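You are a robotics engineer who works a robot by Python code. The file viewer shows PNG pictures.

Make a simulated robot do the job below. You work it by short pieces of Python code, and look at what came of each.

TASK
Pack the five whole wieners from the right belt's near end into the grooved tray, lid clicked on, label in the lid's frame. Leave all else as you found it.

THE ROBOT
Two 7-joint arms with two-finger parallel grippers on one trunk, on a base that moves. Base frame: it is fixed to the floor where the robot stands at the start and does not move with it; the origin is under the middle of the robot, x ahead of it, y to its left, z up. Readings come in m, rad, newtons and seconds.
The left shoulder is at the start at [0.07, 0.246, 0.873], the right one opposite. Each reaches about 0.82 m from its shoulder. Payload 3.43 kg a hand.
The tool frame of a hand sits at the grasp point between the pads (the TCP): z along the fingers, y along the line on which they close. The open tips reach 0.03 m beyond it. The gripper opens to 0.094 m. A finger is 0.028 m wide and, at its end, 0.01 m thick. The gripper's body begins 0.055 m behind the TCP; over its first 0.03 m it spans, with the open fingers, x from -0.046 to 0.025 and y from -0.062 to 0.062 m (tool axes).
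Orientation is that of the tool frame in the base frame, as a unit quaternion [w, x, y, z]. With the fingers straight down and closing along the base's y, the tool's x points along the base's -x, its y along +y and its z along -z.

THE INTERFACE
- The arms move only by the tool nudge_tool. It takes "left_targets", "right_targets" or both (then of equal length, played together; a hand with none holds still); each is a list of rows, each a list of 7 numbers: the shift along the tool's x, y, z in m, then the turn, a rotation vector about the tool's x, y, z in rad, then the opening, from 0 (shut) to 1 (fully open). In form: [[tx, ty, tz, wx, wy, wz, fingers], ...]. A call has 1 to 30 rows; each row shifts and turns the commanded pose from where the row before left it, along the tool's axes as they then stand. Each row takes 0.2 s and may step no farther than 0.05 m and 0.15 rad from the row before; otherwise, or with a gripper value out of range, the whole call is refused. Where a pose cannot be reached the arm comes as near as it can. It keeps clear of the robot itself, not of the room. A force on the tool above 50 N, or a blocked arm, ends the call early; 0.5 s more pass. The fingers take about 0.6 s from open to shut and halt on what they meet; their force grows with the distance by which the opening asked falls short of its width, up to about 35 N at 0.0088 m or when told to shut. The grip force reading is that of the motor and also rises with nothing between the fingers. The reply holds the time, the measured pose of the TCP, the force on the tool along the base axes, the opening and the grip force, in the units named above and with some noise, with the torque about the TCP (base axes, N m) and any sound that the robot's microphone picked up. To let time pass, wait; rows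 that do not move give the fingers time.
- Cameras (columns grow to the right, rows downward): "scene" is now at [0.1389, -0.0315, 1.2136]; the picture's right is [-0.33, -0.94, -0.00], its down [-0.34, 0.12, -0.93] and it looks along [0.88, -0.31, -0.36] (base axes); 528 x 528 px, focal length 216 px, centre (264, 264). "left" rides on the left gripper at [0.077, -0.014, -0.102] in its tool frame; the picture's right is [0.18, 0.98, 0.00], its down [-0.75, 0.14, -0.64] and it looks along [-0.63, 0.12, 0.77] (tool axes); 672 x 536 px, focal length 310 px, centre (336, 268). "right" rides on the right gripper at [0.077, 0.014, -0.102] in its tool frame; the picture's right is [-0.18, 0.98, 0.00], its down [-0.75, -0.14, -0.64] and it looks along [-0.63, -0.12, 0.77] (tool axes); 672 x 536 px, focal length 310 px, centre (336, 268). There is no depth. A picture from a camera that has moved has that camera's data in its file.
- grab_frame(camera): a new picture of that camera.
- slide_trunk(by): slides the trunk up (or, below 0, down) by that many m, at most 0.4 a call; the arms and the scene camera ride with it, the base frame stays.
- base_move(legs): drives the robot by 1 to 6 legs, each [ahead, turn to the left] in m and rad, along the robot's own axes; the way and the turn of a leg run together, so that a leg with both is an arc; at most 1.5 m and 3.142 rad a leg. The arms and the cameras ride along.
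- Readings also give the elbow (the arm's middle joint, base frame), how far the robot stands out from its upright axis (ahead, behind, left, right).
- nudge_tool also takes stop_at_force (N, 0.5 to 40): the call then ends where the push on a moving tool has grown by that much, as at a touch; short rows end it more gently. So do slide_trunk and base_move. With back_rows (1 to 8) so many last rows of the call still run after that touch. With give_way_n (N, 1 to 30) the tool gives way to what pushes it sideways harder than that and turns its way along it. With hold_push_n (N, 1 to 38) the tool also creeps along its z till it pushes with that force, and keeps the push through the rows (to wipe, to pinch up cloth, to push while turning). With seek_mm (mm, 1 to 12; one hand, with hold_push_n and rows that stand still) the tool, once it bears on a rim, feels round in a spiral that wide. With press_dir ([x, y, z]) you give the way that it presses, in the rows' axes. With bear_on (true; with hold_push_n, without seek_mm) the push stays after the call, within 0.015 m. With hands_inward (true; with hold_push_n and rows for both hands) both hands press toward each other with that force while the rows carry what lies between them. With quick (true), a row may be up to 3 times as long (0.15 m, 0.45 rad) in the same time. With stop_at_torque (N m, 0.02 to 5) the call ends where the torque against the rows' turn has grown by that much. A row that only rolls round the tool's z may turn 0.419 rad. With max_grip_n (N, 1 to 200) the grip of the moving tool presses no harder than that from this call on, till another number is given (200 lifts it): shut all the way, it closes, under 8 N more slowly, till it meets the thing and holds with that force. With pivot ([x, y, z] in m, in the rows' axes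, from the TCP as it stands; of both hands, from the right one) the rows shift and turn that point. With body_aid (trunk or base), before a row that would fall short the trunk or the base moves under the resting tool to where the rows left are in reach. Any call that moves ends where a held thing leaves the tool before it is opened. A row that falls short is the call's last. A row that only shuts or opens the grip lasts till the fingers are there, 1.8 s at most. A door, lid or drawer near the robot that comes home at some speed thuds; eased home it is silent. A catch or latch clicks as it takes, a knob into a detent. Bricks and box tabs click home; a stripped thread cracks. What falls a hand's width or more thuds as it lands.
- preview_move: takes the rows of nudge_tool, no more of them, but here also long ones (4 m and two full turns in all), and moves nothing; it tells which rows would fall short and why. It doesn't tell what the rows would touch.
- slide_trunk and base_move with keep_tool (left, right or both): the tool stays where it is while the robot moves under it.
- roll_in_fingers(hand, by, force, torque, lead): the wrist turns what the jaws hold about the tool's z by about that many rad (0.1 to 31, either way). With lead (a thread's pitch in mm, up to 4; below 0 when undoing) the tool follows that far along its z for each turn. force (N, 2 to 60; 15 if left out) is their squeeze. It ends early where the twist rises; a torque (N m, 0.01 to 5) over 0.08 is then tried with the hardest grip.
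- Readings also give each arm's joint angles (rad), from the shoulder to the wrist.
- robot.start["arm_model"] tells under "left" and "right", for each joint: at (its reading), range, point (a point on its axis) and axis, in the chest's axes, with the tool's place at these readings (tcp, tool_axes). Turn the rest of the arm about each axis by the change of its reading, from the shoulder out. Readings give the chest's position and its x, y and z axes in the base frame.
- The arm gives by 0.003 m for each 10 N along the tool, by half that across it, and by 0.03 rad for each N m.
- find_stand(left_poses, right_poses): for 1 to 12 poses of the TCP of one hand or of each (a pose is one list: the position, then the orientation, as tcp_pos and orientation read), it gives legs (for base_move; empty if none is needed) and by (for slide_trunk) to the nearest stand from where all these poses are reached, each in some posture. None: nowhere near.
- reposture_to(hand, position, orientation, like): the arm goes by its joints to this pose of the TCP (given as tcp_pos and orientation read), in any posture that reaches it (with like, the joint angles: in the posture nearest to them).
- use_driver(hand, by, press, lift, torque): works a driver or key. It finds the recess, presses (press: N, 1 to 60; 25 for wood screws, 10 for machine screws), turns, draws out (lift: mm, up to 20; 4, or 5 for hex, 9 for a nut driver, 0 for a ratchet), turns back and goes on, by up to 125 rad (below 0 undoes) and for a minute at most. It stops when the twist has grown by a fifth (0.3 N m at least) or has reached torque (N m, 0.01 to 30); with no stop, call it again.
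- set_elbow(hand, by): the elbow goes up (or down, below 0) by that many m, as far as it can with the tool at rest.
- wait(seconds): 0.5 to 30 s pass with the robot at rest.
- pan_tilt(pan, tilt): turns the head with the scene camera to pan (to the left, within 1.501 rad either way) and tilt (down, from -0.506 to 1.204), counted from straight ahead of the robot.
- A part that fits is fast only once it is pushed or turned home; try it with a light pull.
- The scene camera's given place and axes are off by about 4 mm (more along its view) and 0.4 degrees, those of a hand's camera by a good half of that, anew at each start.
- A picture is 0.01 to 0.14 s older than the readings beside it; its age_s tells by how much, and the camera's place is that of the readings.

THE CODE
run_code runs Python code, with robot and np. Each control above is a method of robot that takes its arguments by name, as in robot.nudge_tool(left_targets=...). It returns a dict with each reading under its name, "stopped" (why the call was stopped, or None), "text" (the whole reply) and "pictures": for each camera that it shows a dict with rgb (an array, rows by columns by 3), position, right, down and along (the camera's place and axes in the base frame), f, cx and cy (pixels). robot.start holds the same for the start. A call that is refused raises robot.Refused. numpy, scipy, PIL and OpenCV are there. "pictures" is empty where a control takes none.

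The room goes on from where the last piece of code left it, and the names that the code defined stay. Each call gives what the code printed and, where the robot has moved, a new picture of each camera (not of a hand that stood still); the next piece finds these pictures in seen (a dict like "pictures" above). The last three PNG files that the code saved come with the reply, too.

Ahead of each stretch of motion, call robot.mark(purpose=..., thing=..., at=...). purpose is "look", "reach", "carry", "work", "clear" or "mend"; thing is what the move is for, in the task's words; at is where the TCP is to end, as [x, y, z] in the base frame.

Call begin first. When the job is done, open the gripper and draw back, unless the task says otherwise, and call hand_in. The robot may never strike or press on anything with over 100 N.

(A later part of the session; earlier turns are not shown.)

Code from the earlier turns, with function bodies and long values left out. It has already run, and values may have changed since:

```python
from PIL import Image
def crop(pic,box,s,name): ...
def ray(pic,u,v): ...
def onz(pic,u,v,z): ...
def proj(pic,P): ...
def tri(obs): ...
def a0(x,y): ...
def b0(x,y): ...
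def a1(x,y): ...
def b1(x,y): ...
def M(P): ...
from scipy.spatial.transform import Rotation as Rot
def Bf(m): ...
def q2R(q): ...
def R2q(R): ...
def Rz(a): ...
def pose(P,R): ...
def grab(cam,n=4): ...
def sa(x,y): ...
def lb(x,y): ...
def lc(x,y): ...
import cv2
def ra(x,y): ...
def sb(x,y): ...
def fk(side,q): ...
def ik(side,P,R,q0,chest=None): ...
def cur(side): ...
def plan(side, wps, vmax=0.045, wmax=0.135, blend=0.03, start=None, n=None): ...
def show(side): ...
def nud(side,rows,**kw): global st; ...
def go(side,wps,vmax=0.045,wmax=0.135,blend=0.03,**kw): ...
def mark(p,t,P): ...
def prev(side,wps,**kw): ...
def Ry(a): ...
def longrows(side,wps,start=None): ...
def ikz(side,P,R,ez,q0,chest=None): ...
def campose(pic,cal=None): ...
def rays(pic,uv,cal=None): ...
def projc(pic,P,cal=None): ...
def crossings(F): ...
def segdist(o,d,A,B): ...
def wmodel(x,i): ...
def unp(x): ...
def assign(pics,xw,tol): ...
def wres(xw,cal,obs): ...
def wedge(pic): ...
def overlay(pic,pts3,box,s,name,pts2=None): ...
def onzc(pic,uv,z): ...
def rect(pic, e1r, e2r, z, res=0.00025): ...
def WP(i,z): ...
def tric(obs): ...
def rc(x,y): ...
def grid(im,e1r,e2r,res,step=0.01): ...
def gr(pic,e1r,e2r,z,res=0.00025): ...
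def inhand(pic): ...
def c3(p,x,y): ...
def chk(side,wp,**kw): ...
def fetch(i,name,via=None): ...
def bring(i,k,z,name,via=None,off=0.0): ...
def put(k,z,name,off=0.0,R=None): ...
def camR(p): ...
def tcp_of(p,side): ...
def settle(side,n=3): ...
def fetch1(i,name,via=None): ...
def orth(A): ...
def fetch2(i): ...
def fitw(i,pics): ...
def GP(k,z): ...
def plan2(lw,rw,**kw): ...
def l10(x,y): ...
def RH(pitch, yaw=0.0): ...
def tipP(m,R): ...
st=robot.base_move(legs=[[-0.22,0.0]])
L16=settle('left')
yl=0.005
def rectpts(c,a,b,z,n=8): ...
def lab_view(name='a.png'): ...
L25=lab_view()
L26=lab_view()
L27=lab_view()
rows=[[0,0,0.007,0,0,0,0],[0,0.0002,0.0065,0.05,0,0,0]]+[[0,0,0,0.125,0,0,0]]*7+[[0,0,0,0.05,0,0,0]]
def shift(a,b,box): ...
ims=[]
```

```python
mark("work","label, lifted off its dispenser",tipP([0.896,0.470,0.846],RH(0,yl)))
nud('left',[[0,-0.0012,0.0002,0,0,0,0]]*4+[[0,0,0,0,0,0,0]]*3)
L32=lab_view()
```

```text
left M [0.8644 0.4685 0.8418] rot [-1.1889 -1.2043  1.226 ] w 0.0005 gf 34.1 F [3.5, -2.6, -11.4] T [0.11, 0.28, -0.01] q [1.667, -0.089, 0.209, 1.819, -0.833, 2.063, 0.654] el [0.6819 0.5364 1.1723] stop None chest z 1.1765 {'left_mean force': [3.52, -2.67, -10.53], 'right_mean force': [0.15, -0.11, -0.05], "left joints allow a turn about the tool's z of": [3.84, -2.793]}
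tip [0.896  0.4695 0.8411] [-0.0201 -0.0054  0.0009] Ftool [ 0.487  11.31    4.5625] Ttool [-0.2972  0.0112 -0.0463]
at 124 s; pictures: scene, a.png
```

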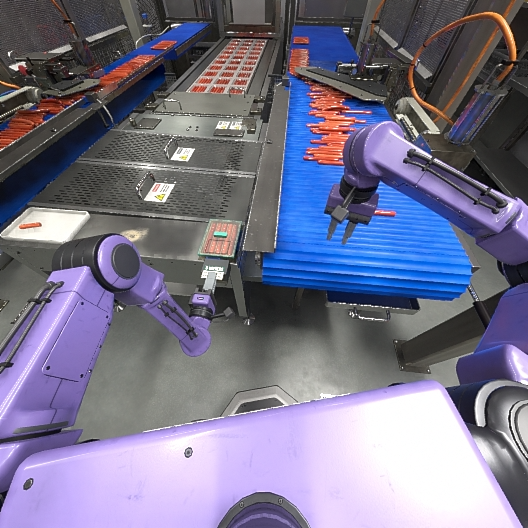

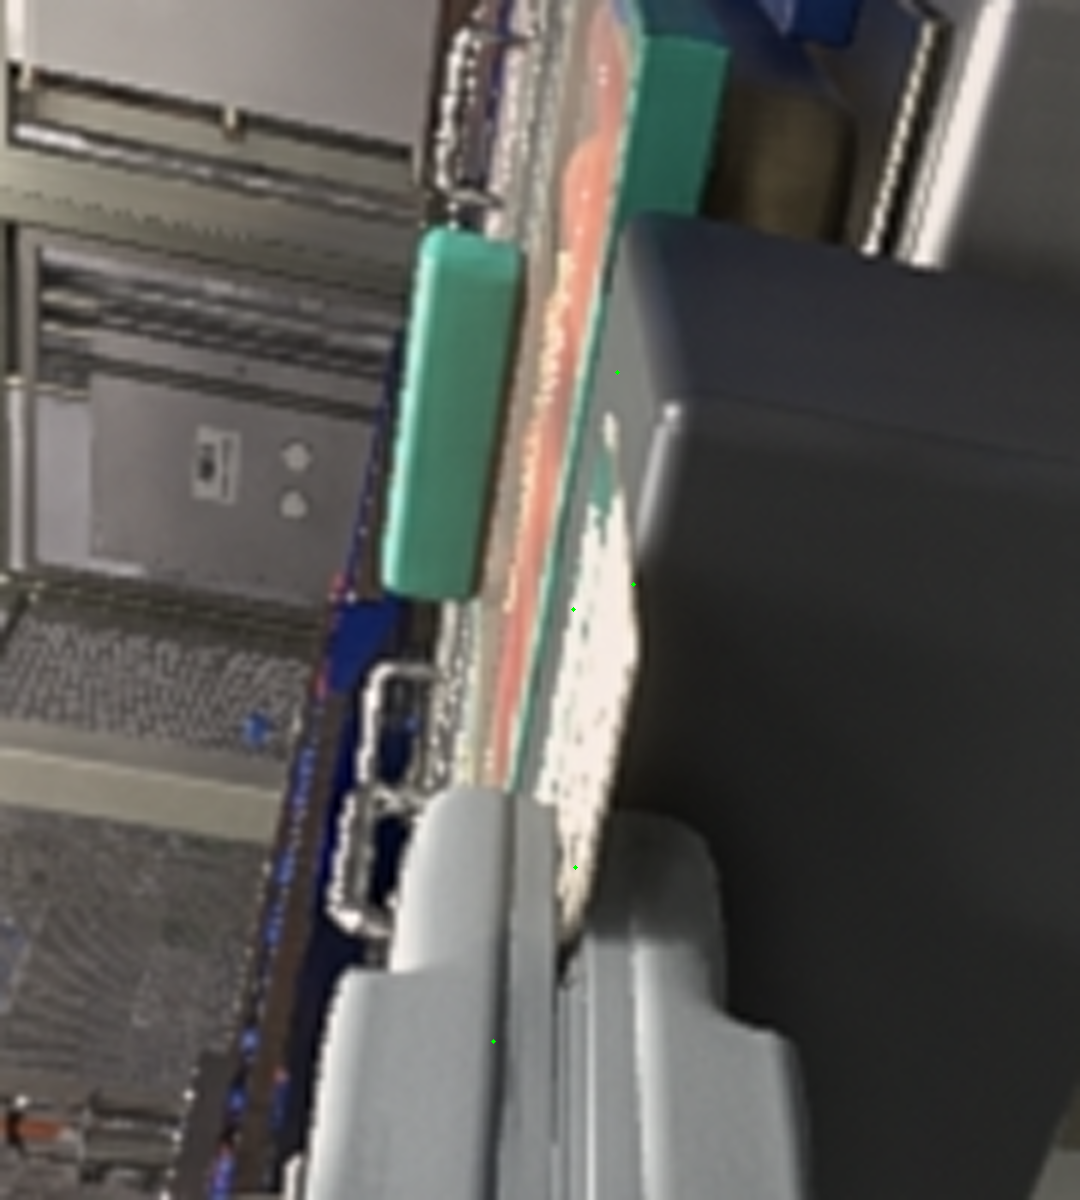

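```python
mark("work","label, drawn off its dispenser",tipP([0.883,0.470,0.841],RH(0,yl)))
nud('left',[[0,0.0021,-0.002,0,0,0,0]]*2+[[0,0,-0.0023,0,0,0,0]]*4+[[0,0,0,0,0,0,0]]*2)
L33=lab_view()
```

```text
left M [0.8642 0.4685 0.8414] rot [-1.2015 -1.2114  1.2203] w 0.0005 gf 34.4 F [24.1, -14.6, -0.2] T [0.07, 0.11, 0.2] q [1.66, -0.099, 0.201, 1.817, -0.848, 2.1, 0.644] el [0.6854 0.5307 1.172 ] stop None chest z 1.1756 {'left_mean force': [23.37, -14.64, 0.0], 'right_mean force': [0.09, 0.11, -0.23], "left joints allow a turn about the tool's z of": [3.84, -2.793]}
tip [0.8962 0.4699 0.8401] [-0.0045 -0.0056  0.0009] Ftool [ 0.4294  0.0738 28.1748] Ttool [-0.1305 -0.1999  0.004 ]
at 126 s; pictures: scene, a.png
```

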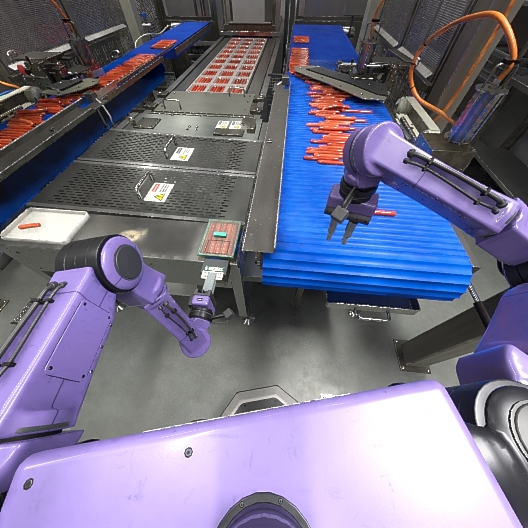

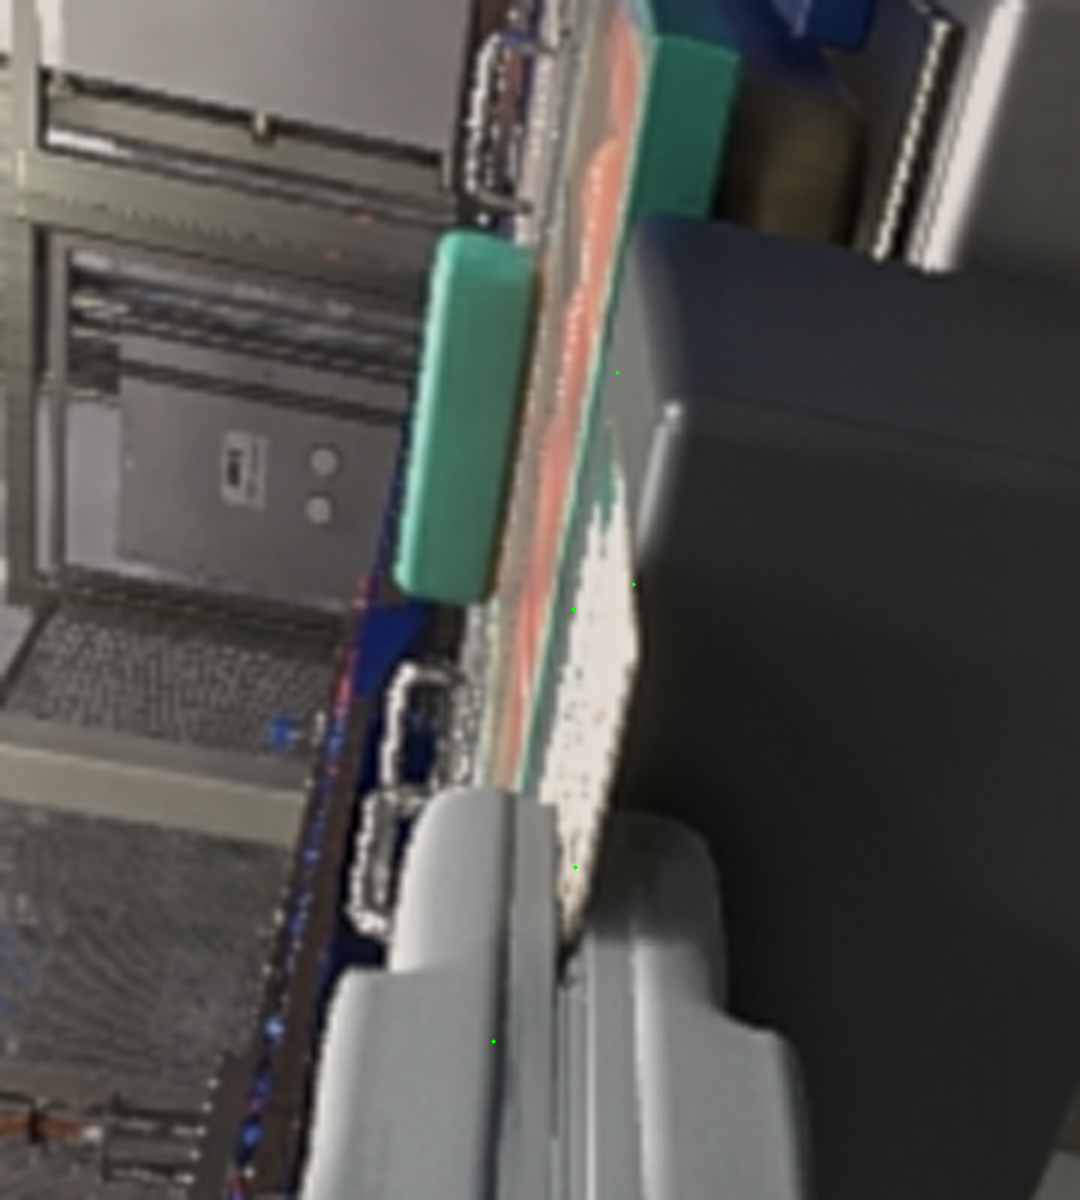

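```python
mark("work","label, lifted off its dispenser",tipP([0.897,0.470,0.856],RH(0,yl)))
nud('left',[[0,-0.002,0.0065,0,0,0,0]]*2+[[0,-0.002,0.0005,0,0,0,0]]*5+[[0,-0.001,0,0,0,0,0]]+[[0,0,0,0,0,0,0]]*2)
L34=lab_view()
```

```text
left M [0.8644 0.4689 0.8418] rot [-1.1632 -1.1732  1.242 ] w 0.0006 gf 34.8 F [-3.3, -1.1, -41.7] T [0.56, 1.02, 0.2] q [1.695, -0.072, 0.225, 1.855, -0.806, 2.014, 0.665] el [0.684  0.5422 1.1809] stop None chest z 1.1739 {'left_mean force': [-3.28, -1.29, -41.81], 'right_mean force': [0.45, 0.1, -0.01], "left joints allow a turn about the tool's z of": [3.84, -2.793]}
tip [0.8946 0.469  0.8408] [-0.0576 -0.0038 -0.0028] Ftool [ 2.5086 41.7694  0.1176] Ttool [-1.1626 -0.2008 -0.0454]
at 128 s; pictures: scene, left, a.png
```

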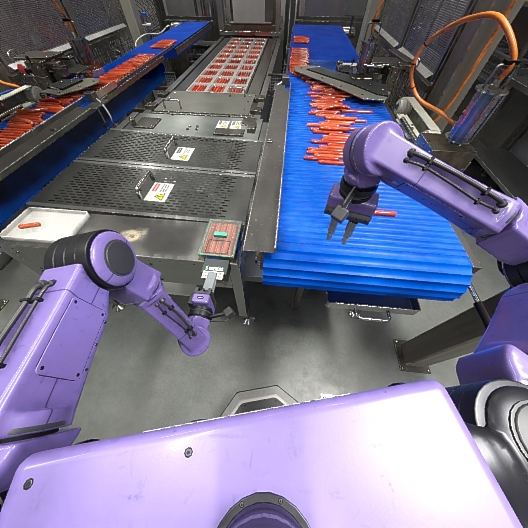

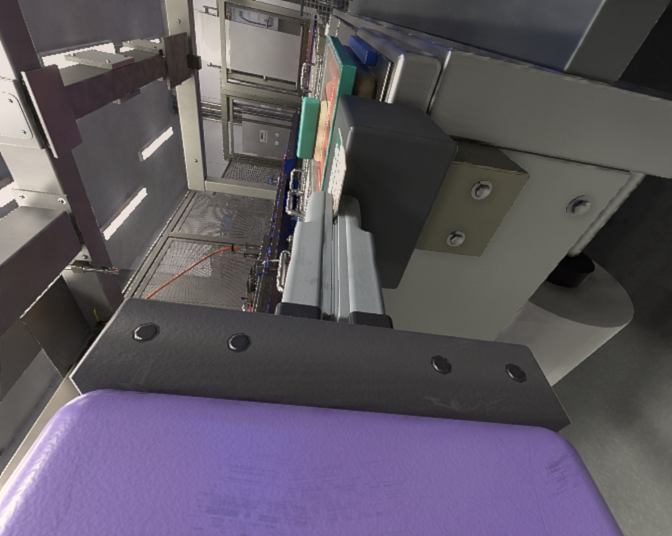

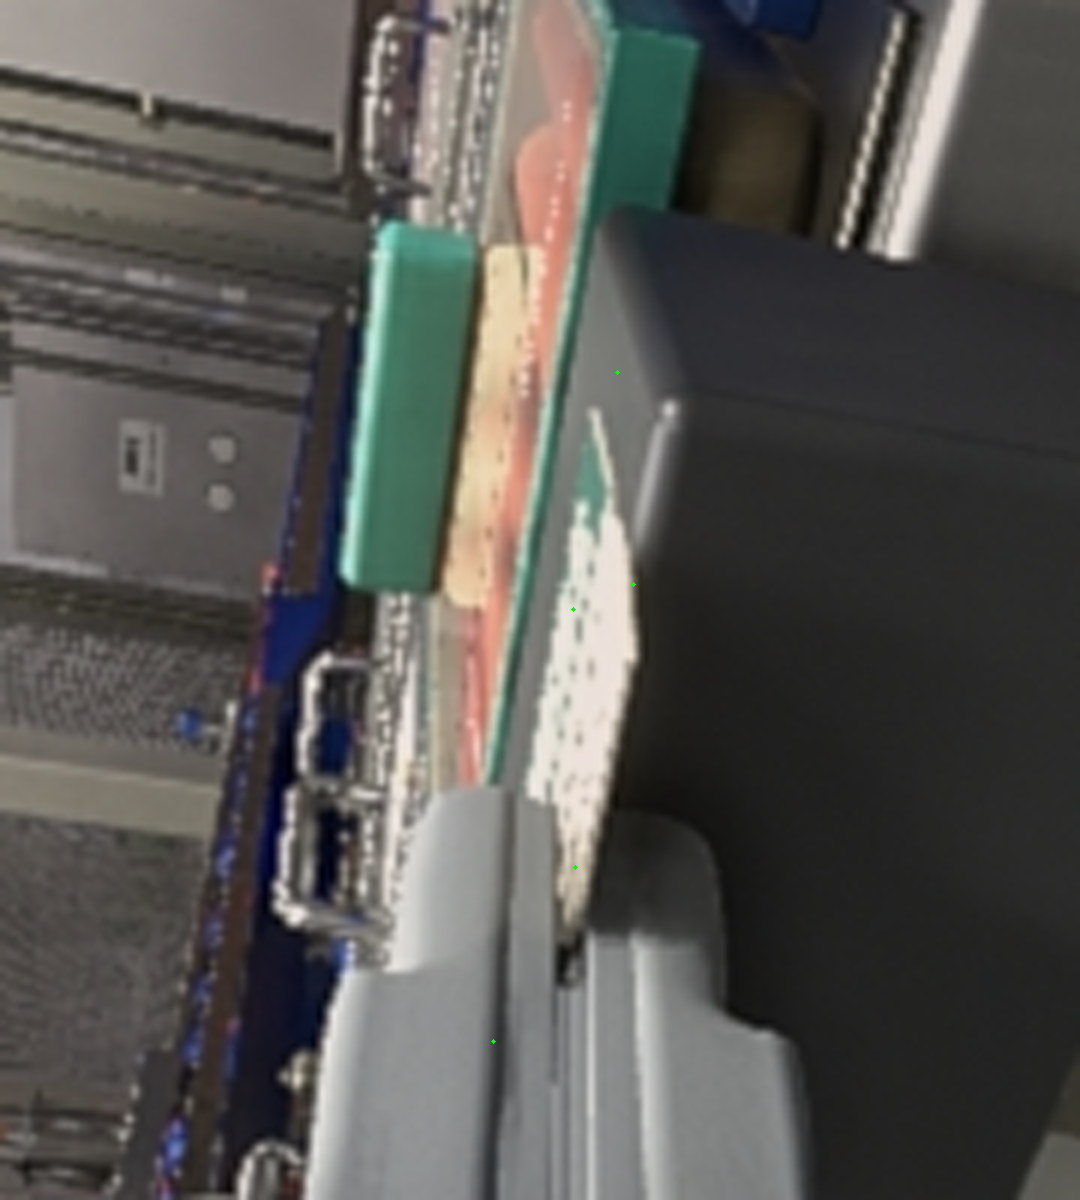

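```python
mark("mend","label, pinched anew by its tab",tipP([0.885,0.470,0.841],RH(0,yl)))
nud('left',[[0,0.008,0,0,0,0,0],[0,0.0072,0,0,0,0,0],[0,0,0,0,0,0,0],[0,0,0,0,0,0,0.15],[0,0,-0.006,0,0,0,0.15],[0,0,-0.004,0,0,0,0.15]])
L35=lab_view('b.png')
```

```text
left M [0.8544 0.4693 0.8409] rot [-1.2047 -1.2172  1.2125] w 0.0146 gf 0.1 F [0.2, 0.4, -0.2] T [-0.01, 0.02, -0.05] q [1.655, -0.106, 0.19, 1.826, -0.862, 2.126, 0.635] el [0.6846 0.5322 1.1673] stop None chest z 1.1755 {"left joints allow a turn about the tool's z of": [3.84, -2.793]}
tip [0.8856 0.4697 0.8414] [-0.0014 -0.0045  0.0003] Ftool [-0.4461  0.2002 -0.0296] Ttool [-0.0122  0.05   -0.0187]
at 130 s; pictures: scene, right, left, b.png
```

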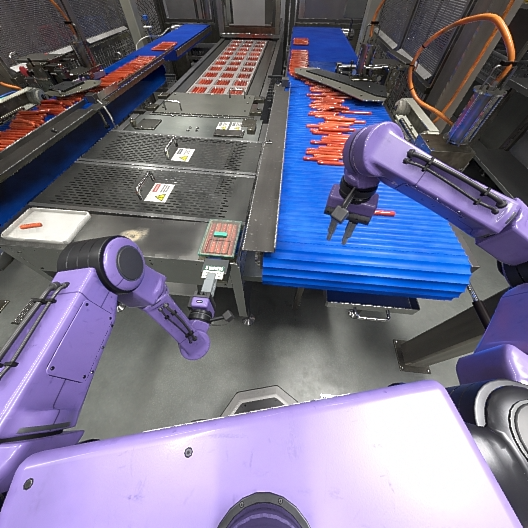

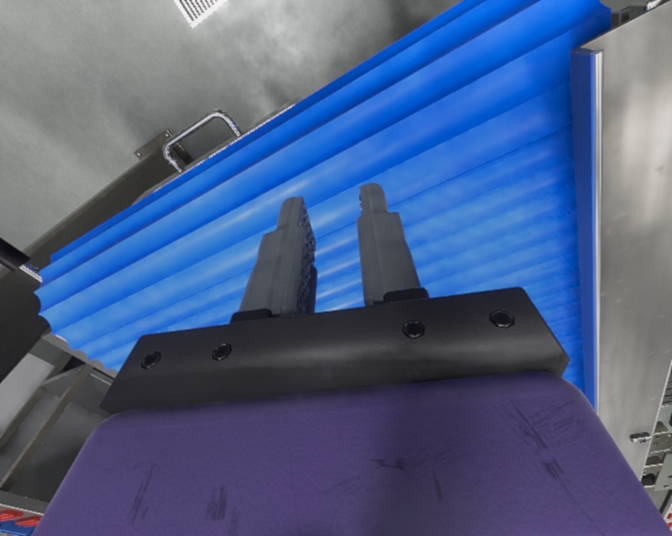

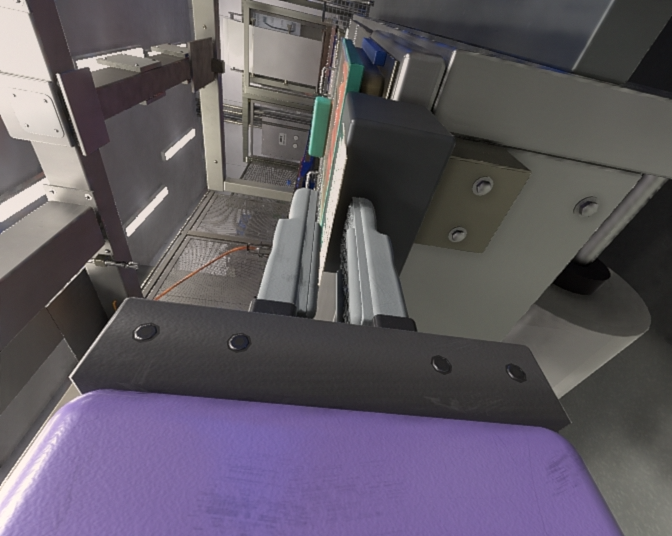

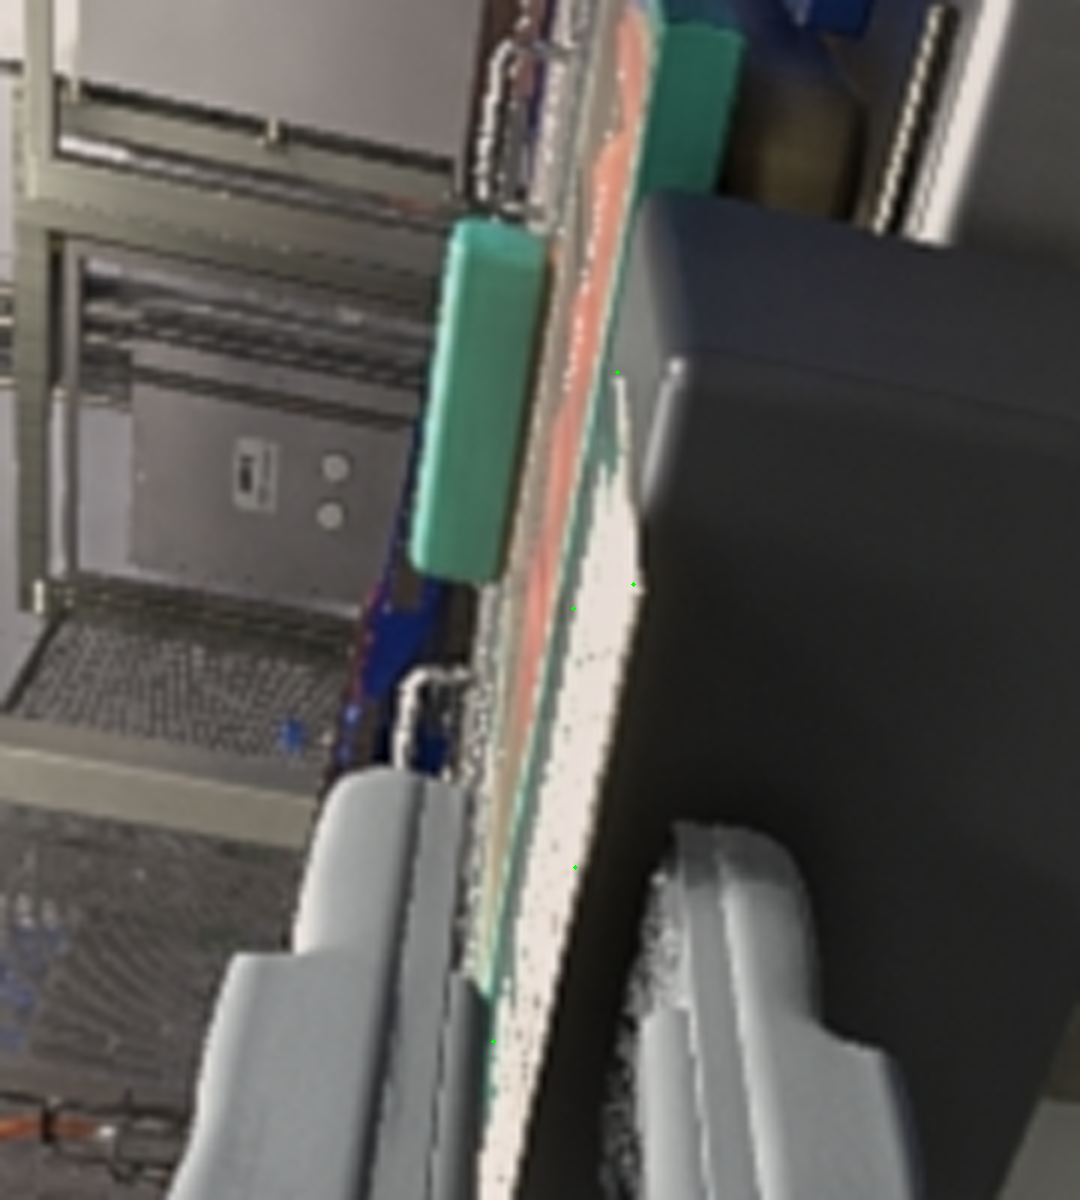

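```python
def pivrows(rows,pz):
    out=[]
    for r_ in rows:
        Rr=Rot.from_rotvec(r_[3:6]).as_matrix();p=np.array([0,0,pz])
        out.append([float(v) for v in np.array(r_[:3])+p-Rr@p]+list(r_[3:]))
    return out
rows=[[0,0,0,-0.07,0,0,0]]+[[0,0,0,-0.12,0,0,0]]*6+[[0,0,-0.0005,-0.11,0,0,0]]*4+[[0,0,0,-0.07,0,0,0]]
pv=robot.preview_move(left_targets=pivrows(rows,0.0365))['text'];print(pv)
print(robot.preview_move(left_targets=pivrows(rows+[[0,0,0,-0.1,0,0,0]]*6,0.0365))['text'])
assert 'every row' in pv
nud('left',[[0,0,0,0,0,0,0.0]])
mark("work","label, peeled off its dispenser",tipP([0.891,0.470,0.848],RH(1.3,yl)))
nud('left',rows+[[0,0,0,0,0,0,0]]*2,pivot=[0,0,0.0365])
L36=lab_view()
```

```text
every row is in reach
every row is in reach
left M [0.8546 0.4695 0.8407] rot [-1.2026 -1.2138  1.2151] w 0.0004 gf 33.9 F [-0.6, 0.9, -0.2] T [0.01, 0.02, 0.09] q [1.653, -0.105, 0.19, 1.826, -0.862, 2.126, 0.635] el [0.6846 0.5322 1.1673] stop None chest z 1.1755 {'left_mean force': [0.08, 0.19, -0.09], 'right_mean force': [-0.15, 0.06, 0.14], "left joints allow a turn about the tool's z of": [3.84, -2.793]}
left M [0.8807 0.4692 0.8754] rot [-0.2132 -0.207   1.5663] w 0.0004 gf 33.0 F [1.7, -1.1, -4.4] T [-0.19, 0.15, -0.06] q [2.108, 0.19, 0.539, 1.73, 1.716, 0.609, -0.761] el [0.6369 0.5962 1.3008] stop None chest z 1.1759 {'left_mean force': [-0.58, -0.45, -4.17], 'right_mean force': [-0.13, 0.1, -0.32], "left joints allow a turn about the tool's z of": [2.269, -4.363]}
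tip [0.8905 0.4697 0.8474] [-1.3041  0.0008 -0.0027] Ftool [ 0.0706 -0.7918  4.7779] Ttool [-0.0325  0.2472 -0.0054]
at 134 s; pictures: scene, left, a.png
```

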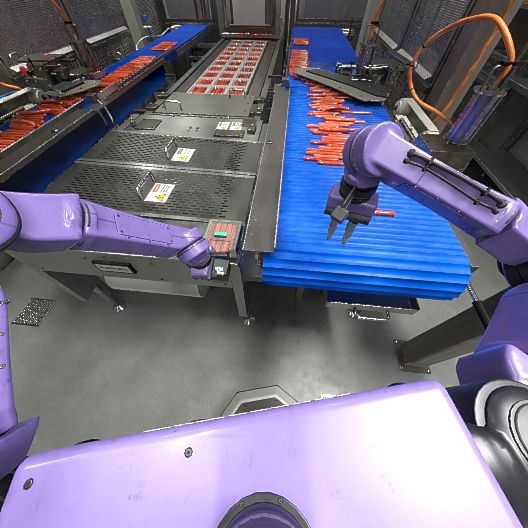

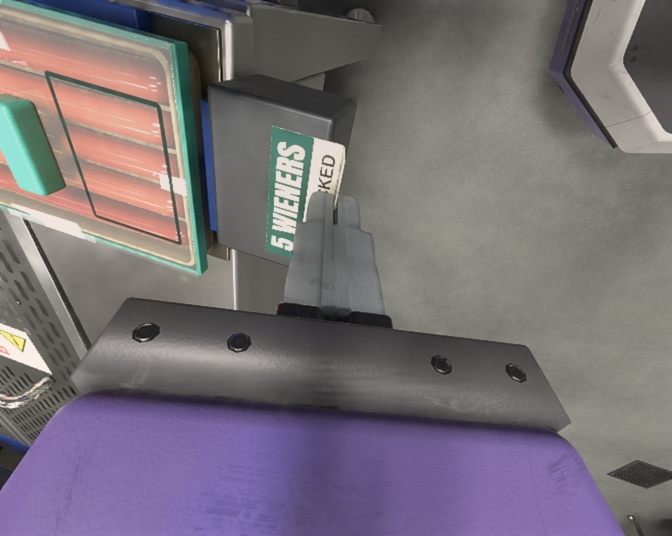

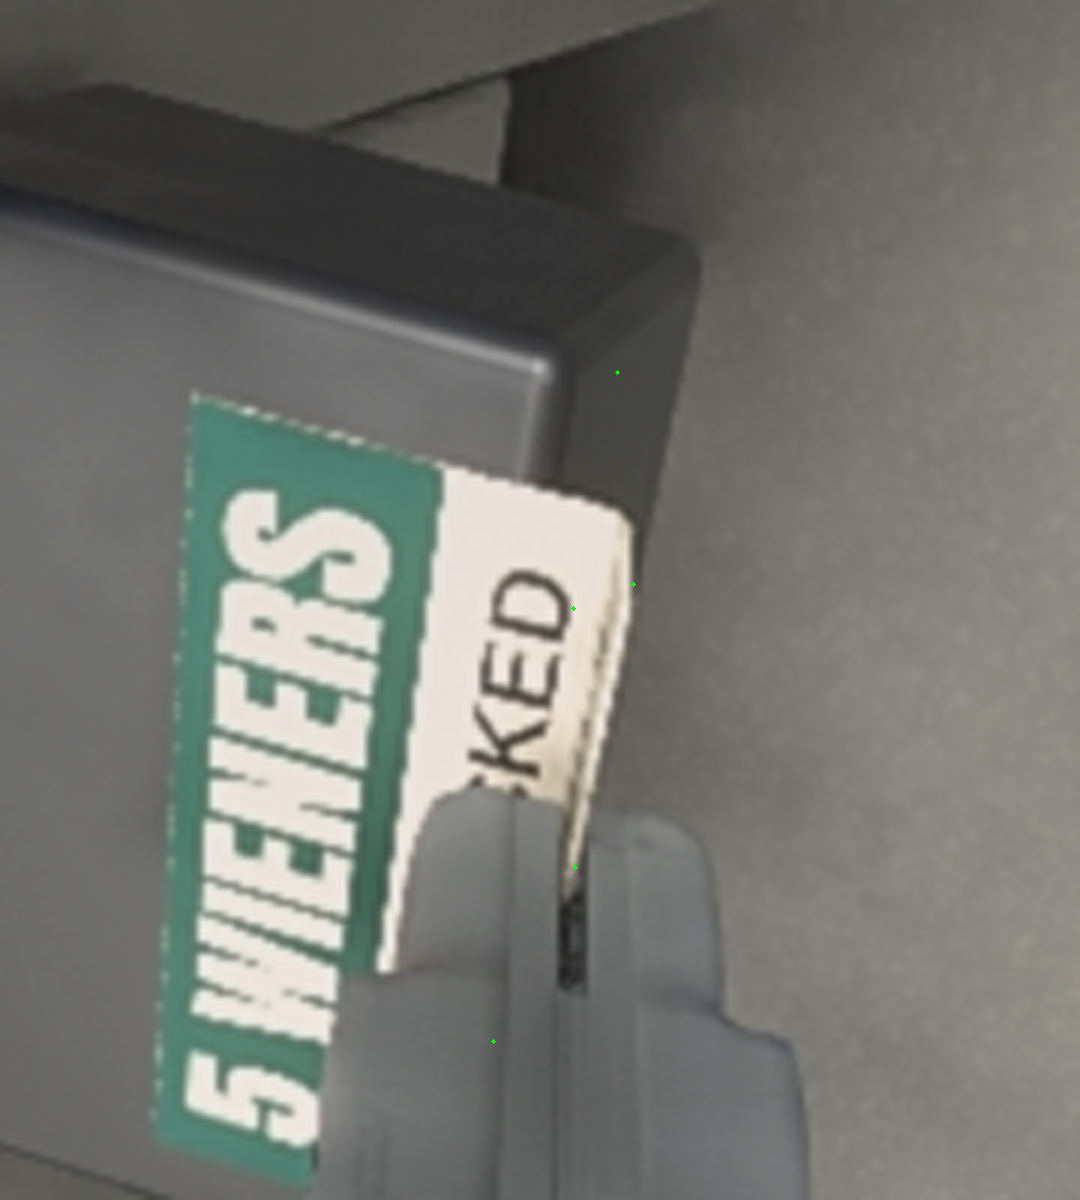

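```python
rows=[[0,0,-0.001,-0.09,0,0,0]]*3+[[0,0,0,-0.09,0,0,0]]*3
nud('left',rows+[[0,0,0,0,0,0,0]]*2,pivot=[0,0,0.0365],stop_at_torque=0.5)
L37=lab_view()
```

```text
left M [0.9014 0.469  0.8759] rot [0.212  0.2206 1.5667] w 0.0004 gf 32.1 F [-1.8, -0.1, -10.2] T [-0.1, -0.05, 0.07] q [1.815, 0.052, 0.667, 1.065, 2.016, 1.487, -1.649] el [0.6735 0.5608 1.222 ] stop None chest z 1.1751 {'left_mean force': [-1.79, -0.67, -9.72], 'right_mean force': [0.27, 0.21, 0.23], "left joints allow a turn about the tool's z of": [1.396, -4.887]}
tip [0.894  0.4696 0.8479] [-1.8465  0.0026 -0.0061] Ftool [ 0.9489 -1.3349 10.2278] Ttool [ 0.0942  0.0774 -0.0504]
at 136 s; pictures: scene, left, a.png
```

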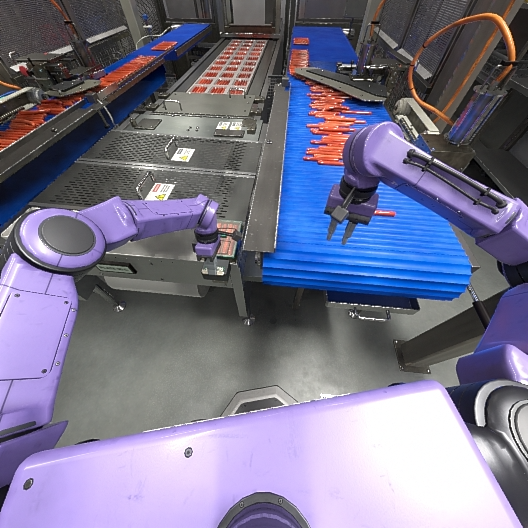

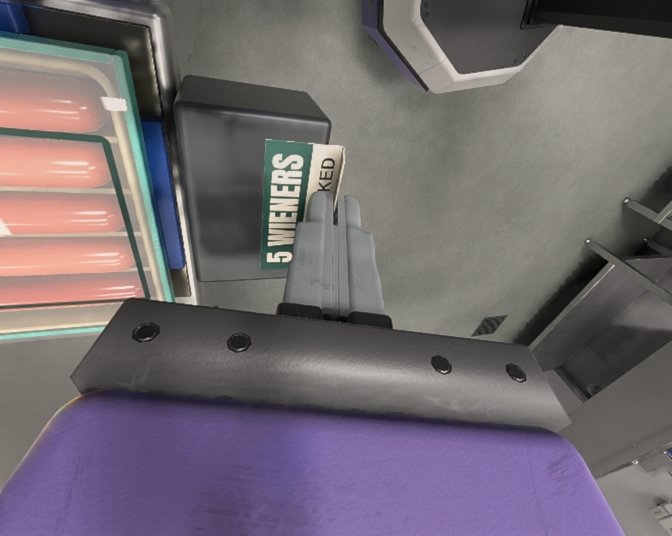

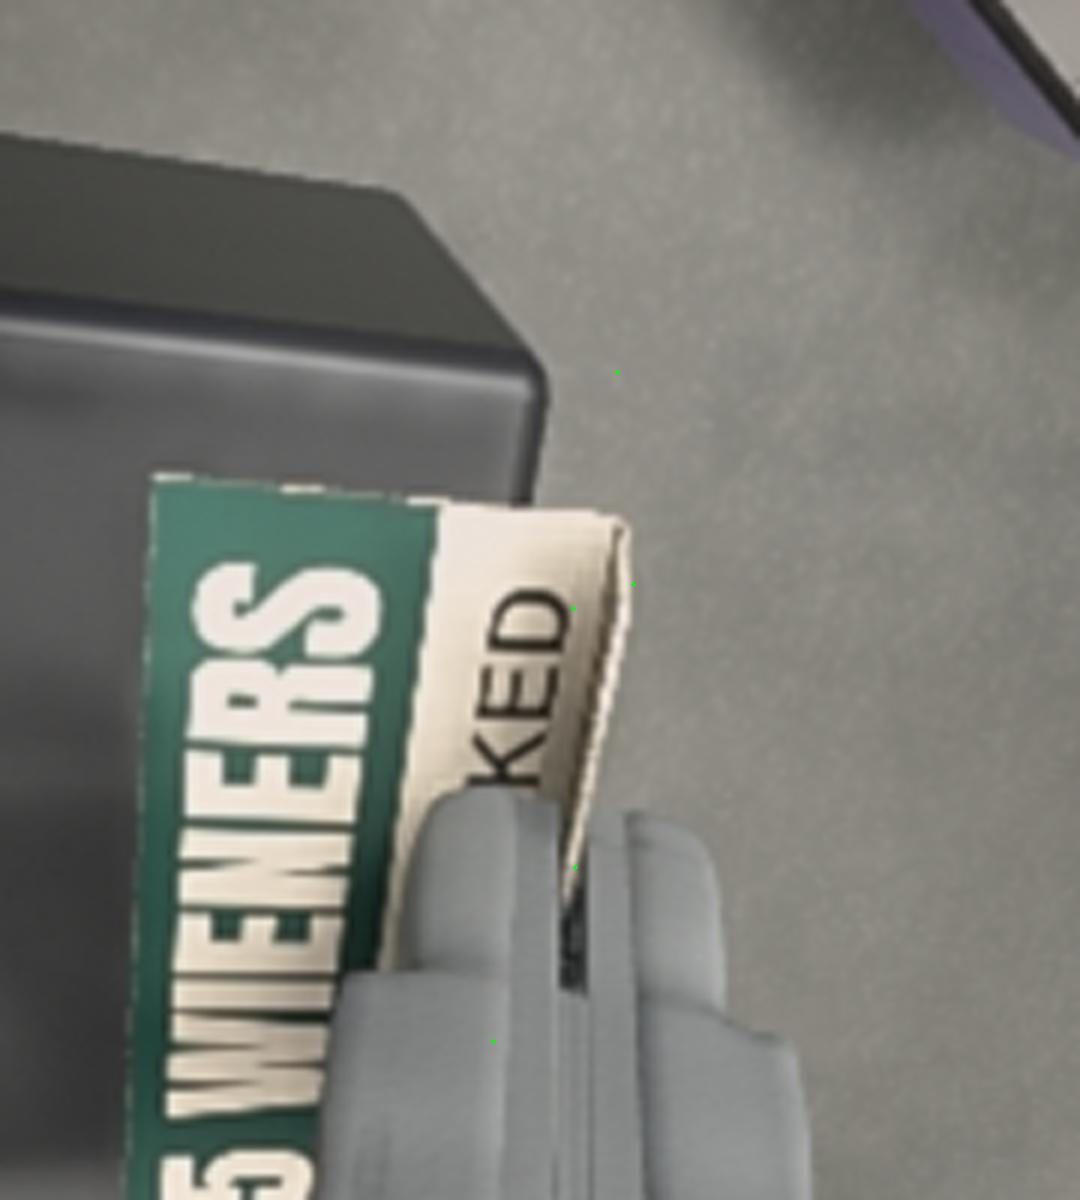

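```python
nud('left',[[0,0,-0.002,0,0,0,0]]*7+[[0,0,0,0,0,0,0]]*2)
L38=lab_view()
```

```text
left M [0.901  0.4695 0.876 ] rot [0.2123 0.2276 1.5663] w 0.0004 gf 34.1 F [-8.0, -2.0, -40.0] T [-0.28, -0.04, 0.15] q [1.826, 0.061, 0.67, 1.08, 2.014, 1.485, -1.642] el [0.6712 0.5637 1.2272] stop None chest z 1.1756 {'left_mean force': [-7.76, -3.0, -40.84], 'right_mean force': [-0.35, 0.26, -0.54], "left joints allow a turn about the tool's z of": [1.396, -4.887]}
tip [0.894  0.4692 0.8483] [-1.852   0.004  -0.0074] Ftool [ 5.5186 -5.461  40.0964] Ttool [ 0.1775  0.2536 -0.0817]
at 138 s; pictures: scene, a.png
```

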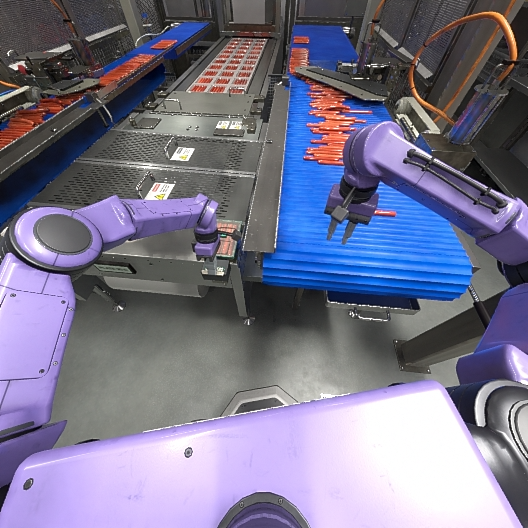

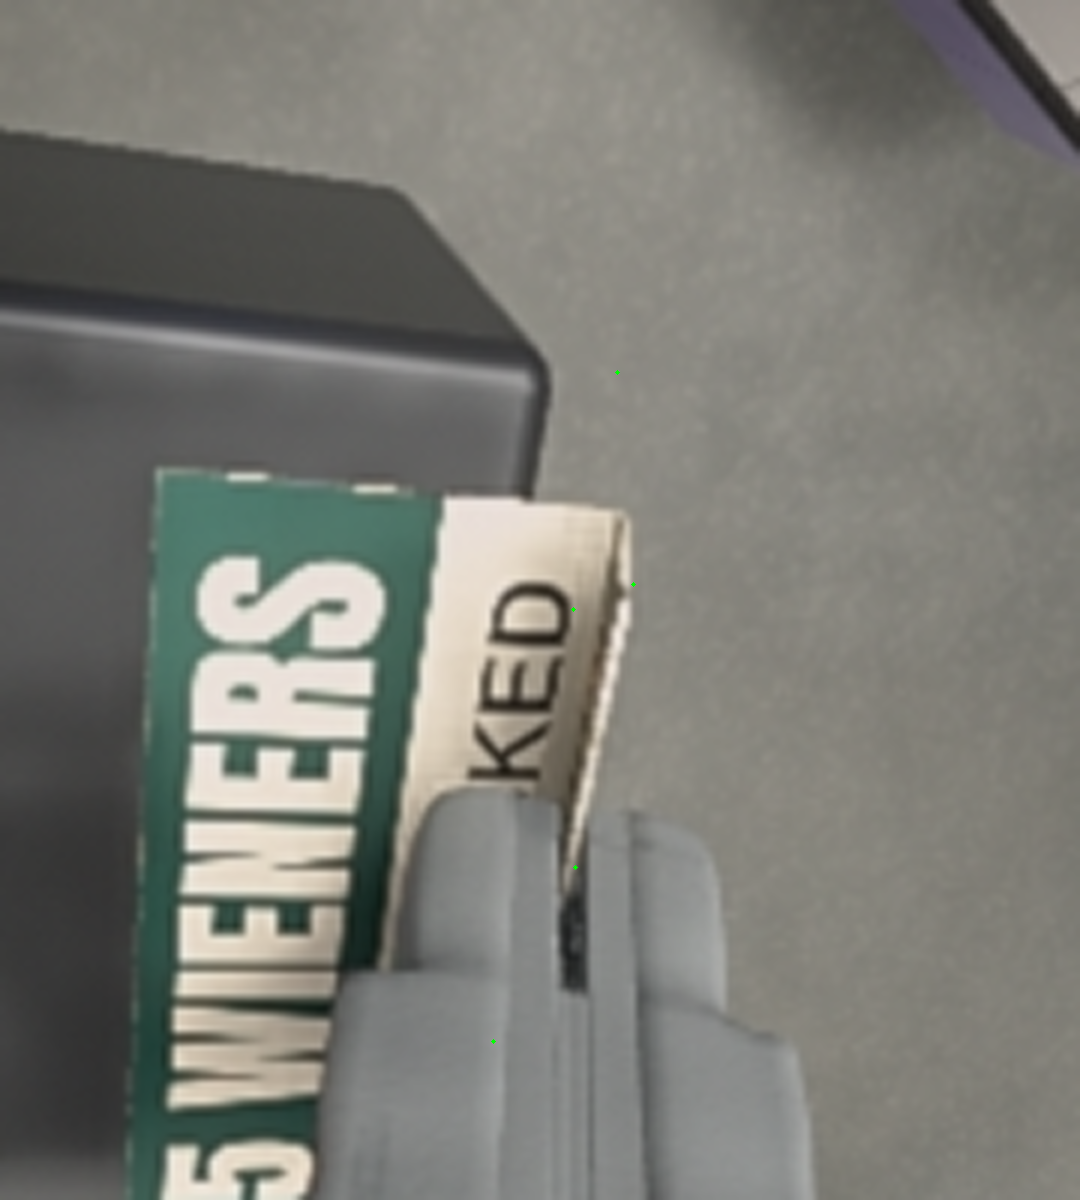

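```python
print([(n,shift(L37,L38,b)) for n,b in dict(labFar=(260,134,285,175),labFarL=(256,240,285,275),labMid=(303,138,326,185),dispCorner=(318,105,338,135),dispFar=(170,70,200,105),dispFarL=(190,262,215,288),finger=(335,190,365,230)).items()])
mark("work","label, levered off its dispenser",tipP([0.893,0.470,0.843],RH(1.7,yl)))
nud('left',[[0.0007,-0.0007,0.007,0.05,0,0,0]]*2+[[0.0004,-0.0004,0.005,0.05,0,0,0]]+[[0,0,0.0016,0.05,0,0,0]]*3+[[0,0,0,0,0,0,0]]*3,pivot=[0,0,0.037])
L39=lab_view()
```

```text
[('labFar', array([ 0.6236, -1.2406], dtype=float32)), ('labFarL', array([ 0.4812, -1.4705], dtype=float32)), ('labMid', array([ 0.4739, -1.2169], dtype=float32)), ('dispCorner', array([ 0.3049, -1.0543], dtype=float32)), ('dispFar', array([ 1.3721, -0.8671], dtype=float32)), ('dispFarL', array([ 0.5158, -1.3043], dtype=float32)), ('finger', array([ 0.0137, -0.4124], dtype=float32))]
left M [0.89   0.469  0.8788] rot [-0.0243 -0.0206  1.5826] w 0.0002 gf 33.2 F [-1.4, 7.3, 12.3] T [0.07, 0.17, -0.12] q [1.986, 0.187, 0.649, 1.477, 1.93, 0.993, -1.227] el [0.6487 0.597  1.2679] stop None chest z 1.174 {'left_mean force': [-1.74, 7.78, 11.56], 'right_mean force': [0.0, -0.12, 0.08], "left joints allow a turn about the tool's z of": [1.745, -4.538]}
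tip [0.8926 0.468  0.8492] [-1.5436 -0.0032 -0.0023] Ftool [ -5.5903   4.5699 -12.426 ] Ttool [-0.182   0.0291  0.1194]
at 140 s; pictures: scene, right, left, a.png
```

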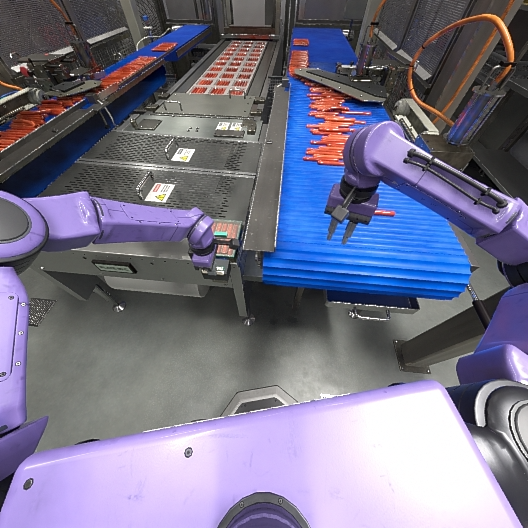

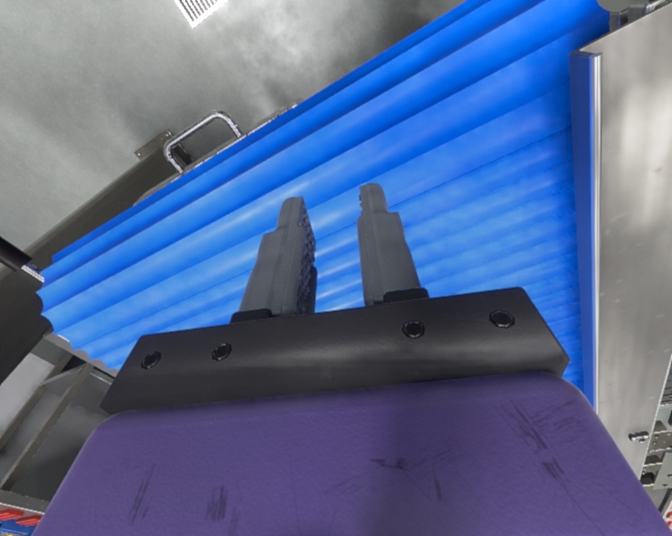

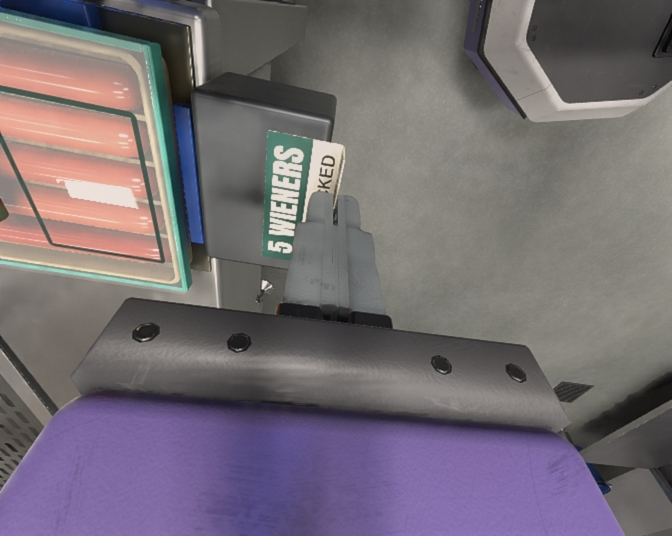

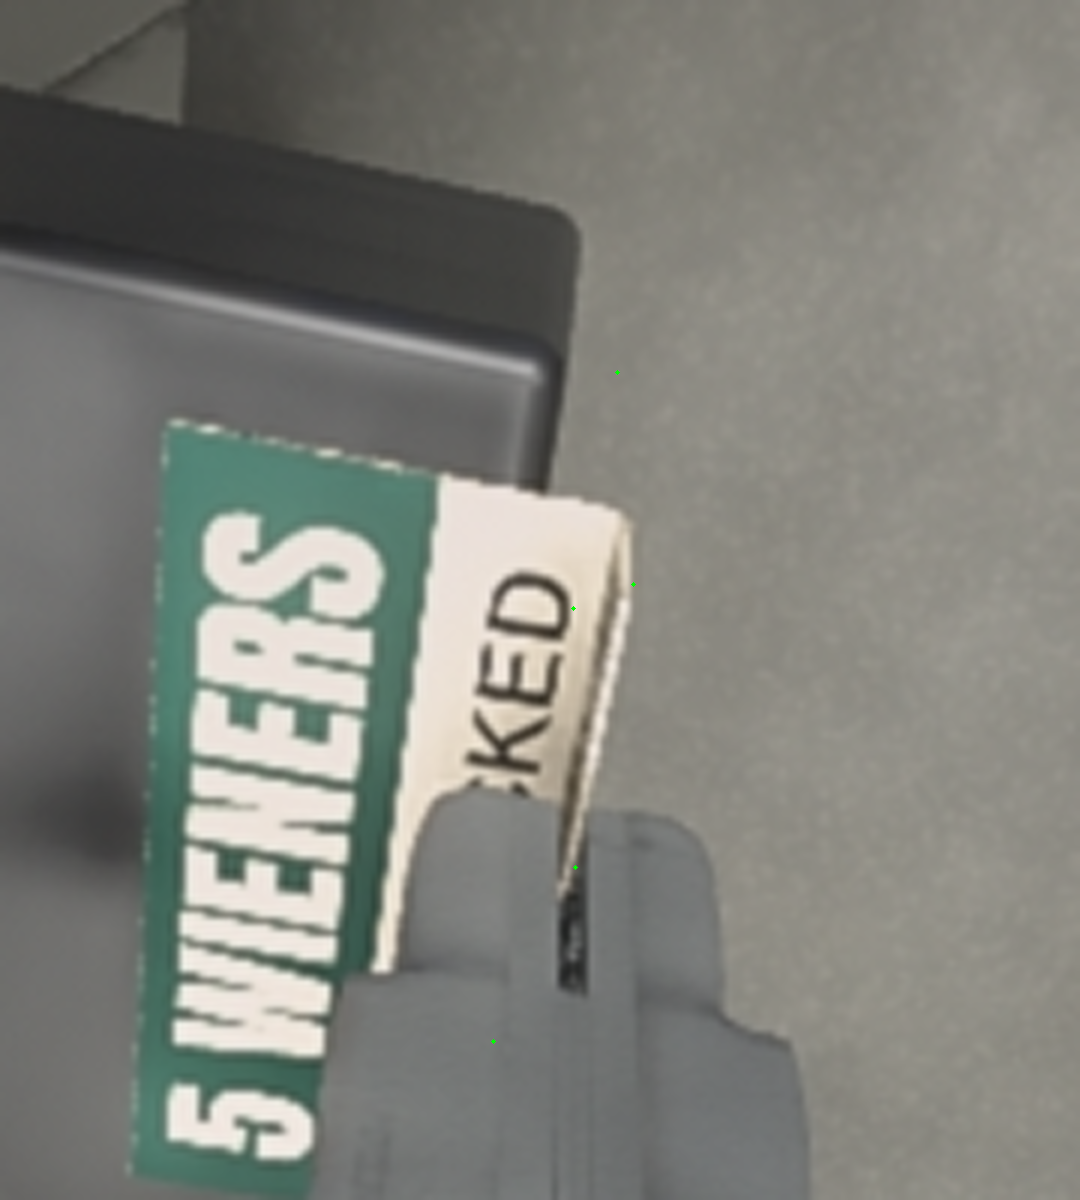

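```python
mark("mend","label, pinched anew right at the dispenser",tipP([0.900,0.470,0.841],RH(0,yl)))
rows=[[-0.0017,0.0015,-0.005,0.07,0,0,0]]+[[0,0,0,0.14,0,0,0]]*10+[[0,0,0,0.07,0,0,0]]
print(robot.preview_move(left_targets=pivrows(rows,0.037))['text'])
nud('left',rows,pivot=[0,0,0.037])
L40=lab_view('b.png')
```

```text
every row is in reach
left M [0.8536 0.4698 0.8404] rot [-1.2063 -1.2099  1.2152] w 0.0001 gf 32.8 F [0.2, -0.7, 0.6] T [0.01, 0.04, 0.01] q [1.59, 0.119, 0.342, 1.829, -1.04, 2.059, 0.475] el [0.6692 0.5874 1.1532] stop None chest z 1.1751 {"left joints allow a turn about the tool's z of": [3.84, -2.793]}
tip [0.8839 0.4702 0.84  ] [-0.0024 -0.0021 -0.0034] Ftool [ 0.5033 -0.5996  0.5264] Ttool [-0.0395 -0.0101 -0.0117]
at 142 s; pictures: scene, left, b.png
```

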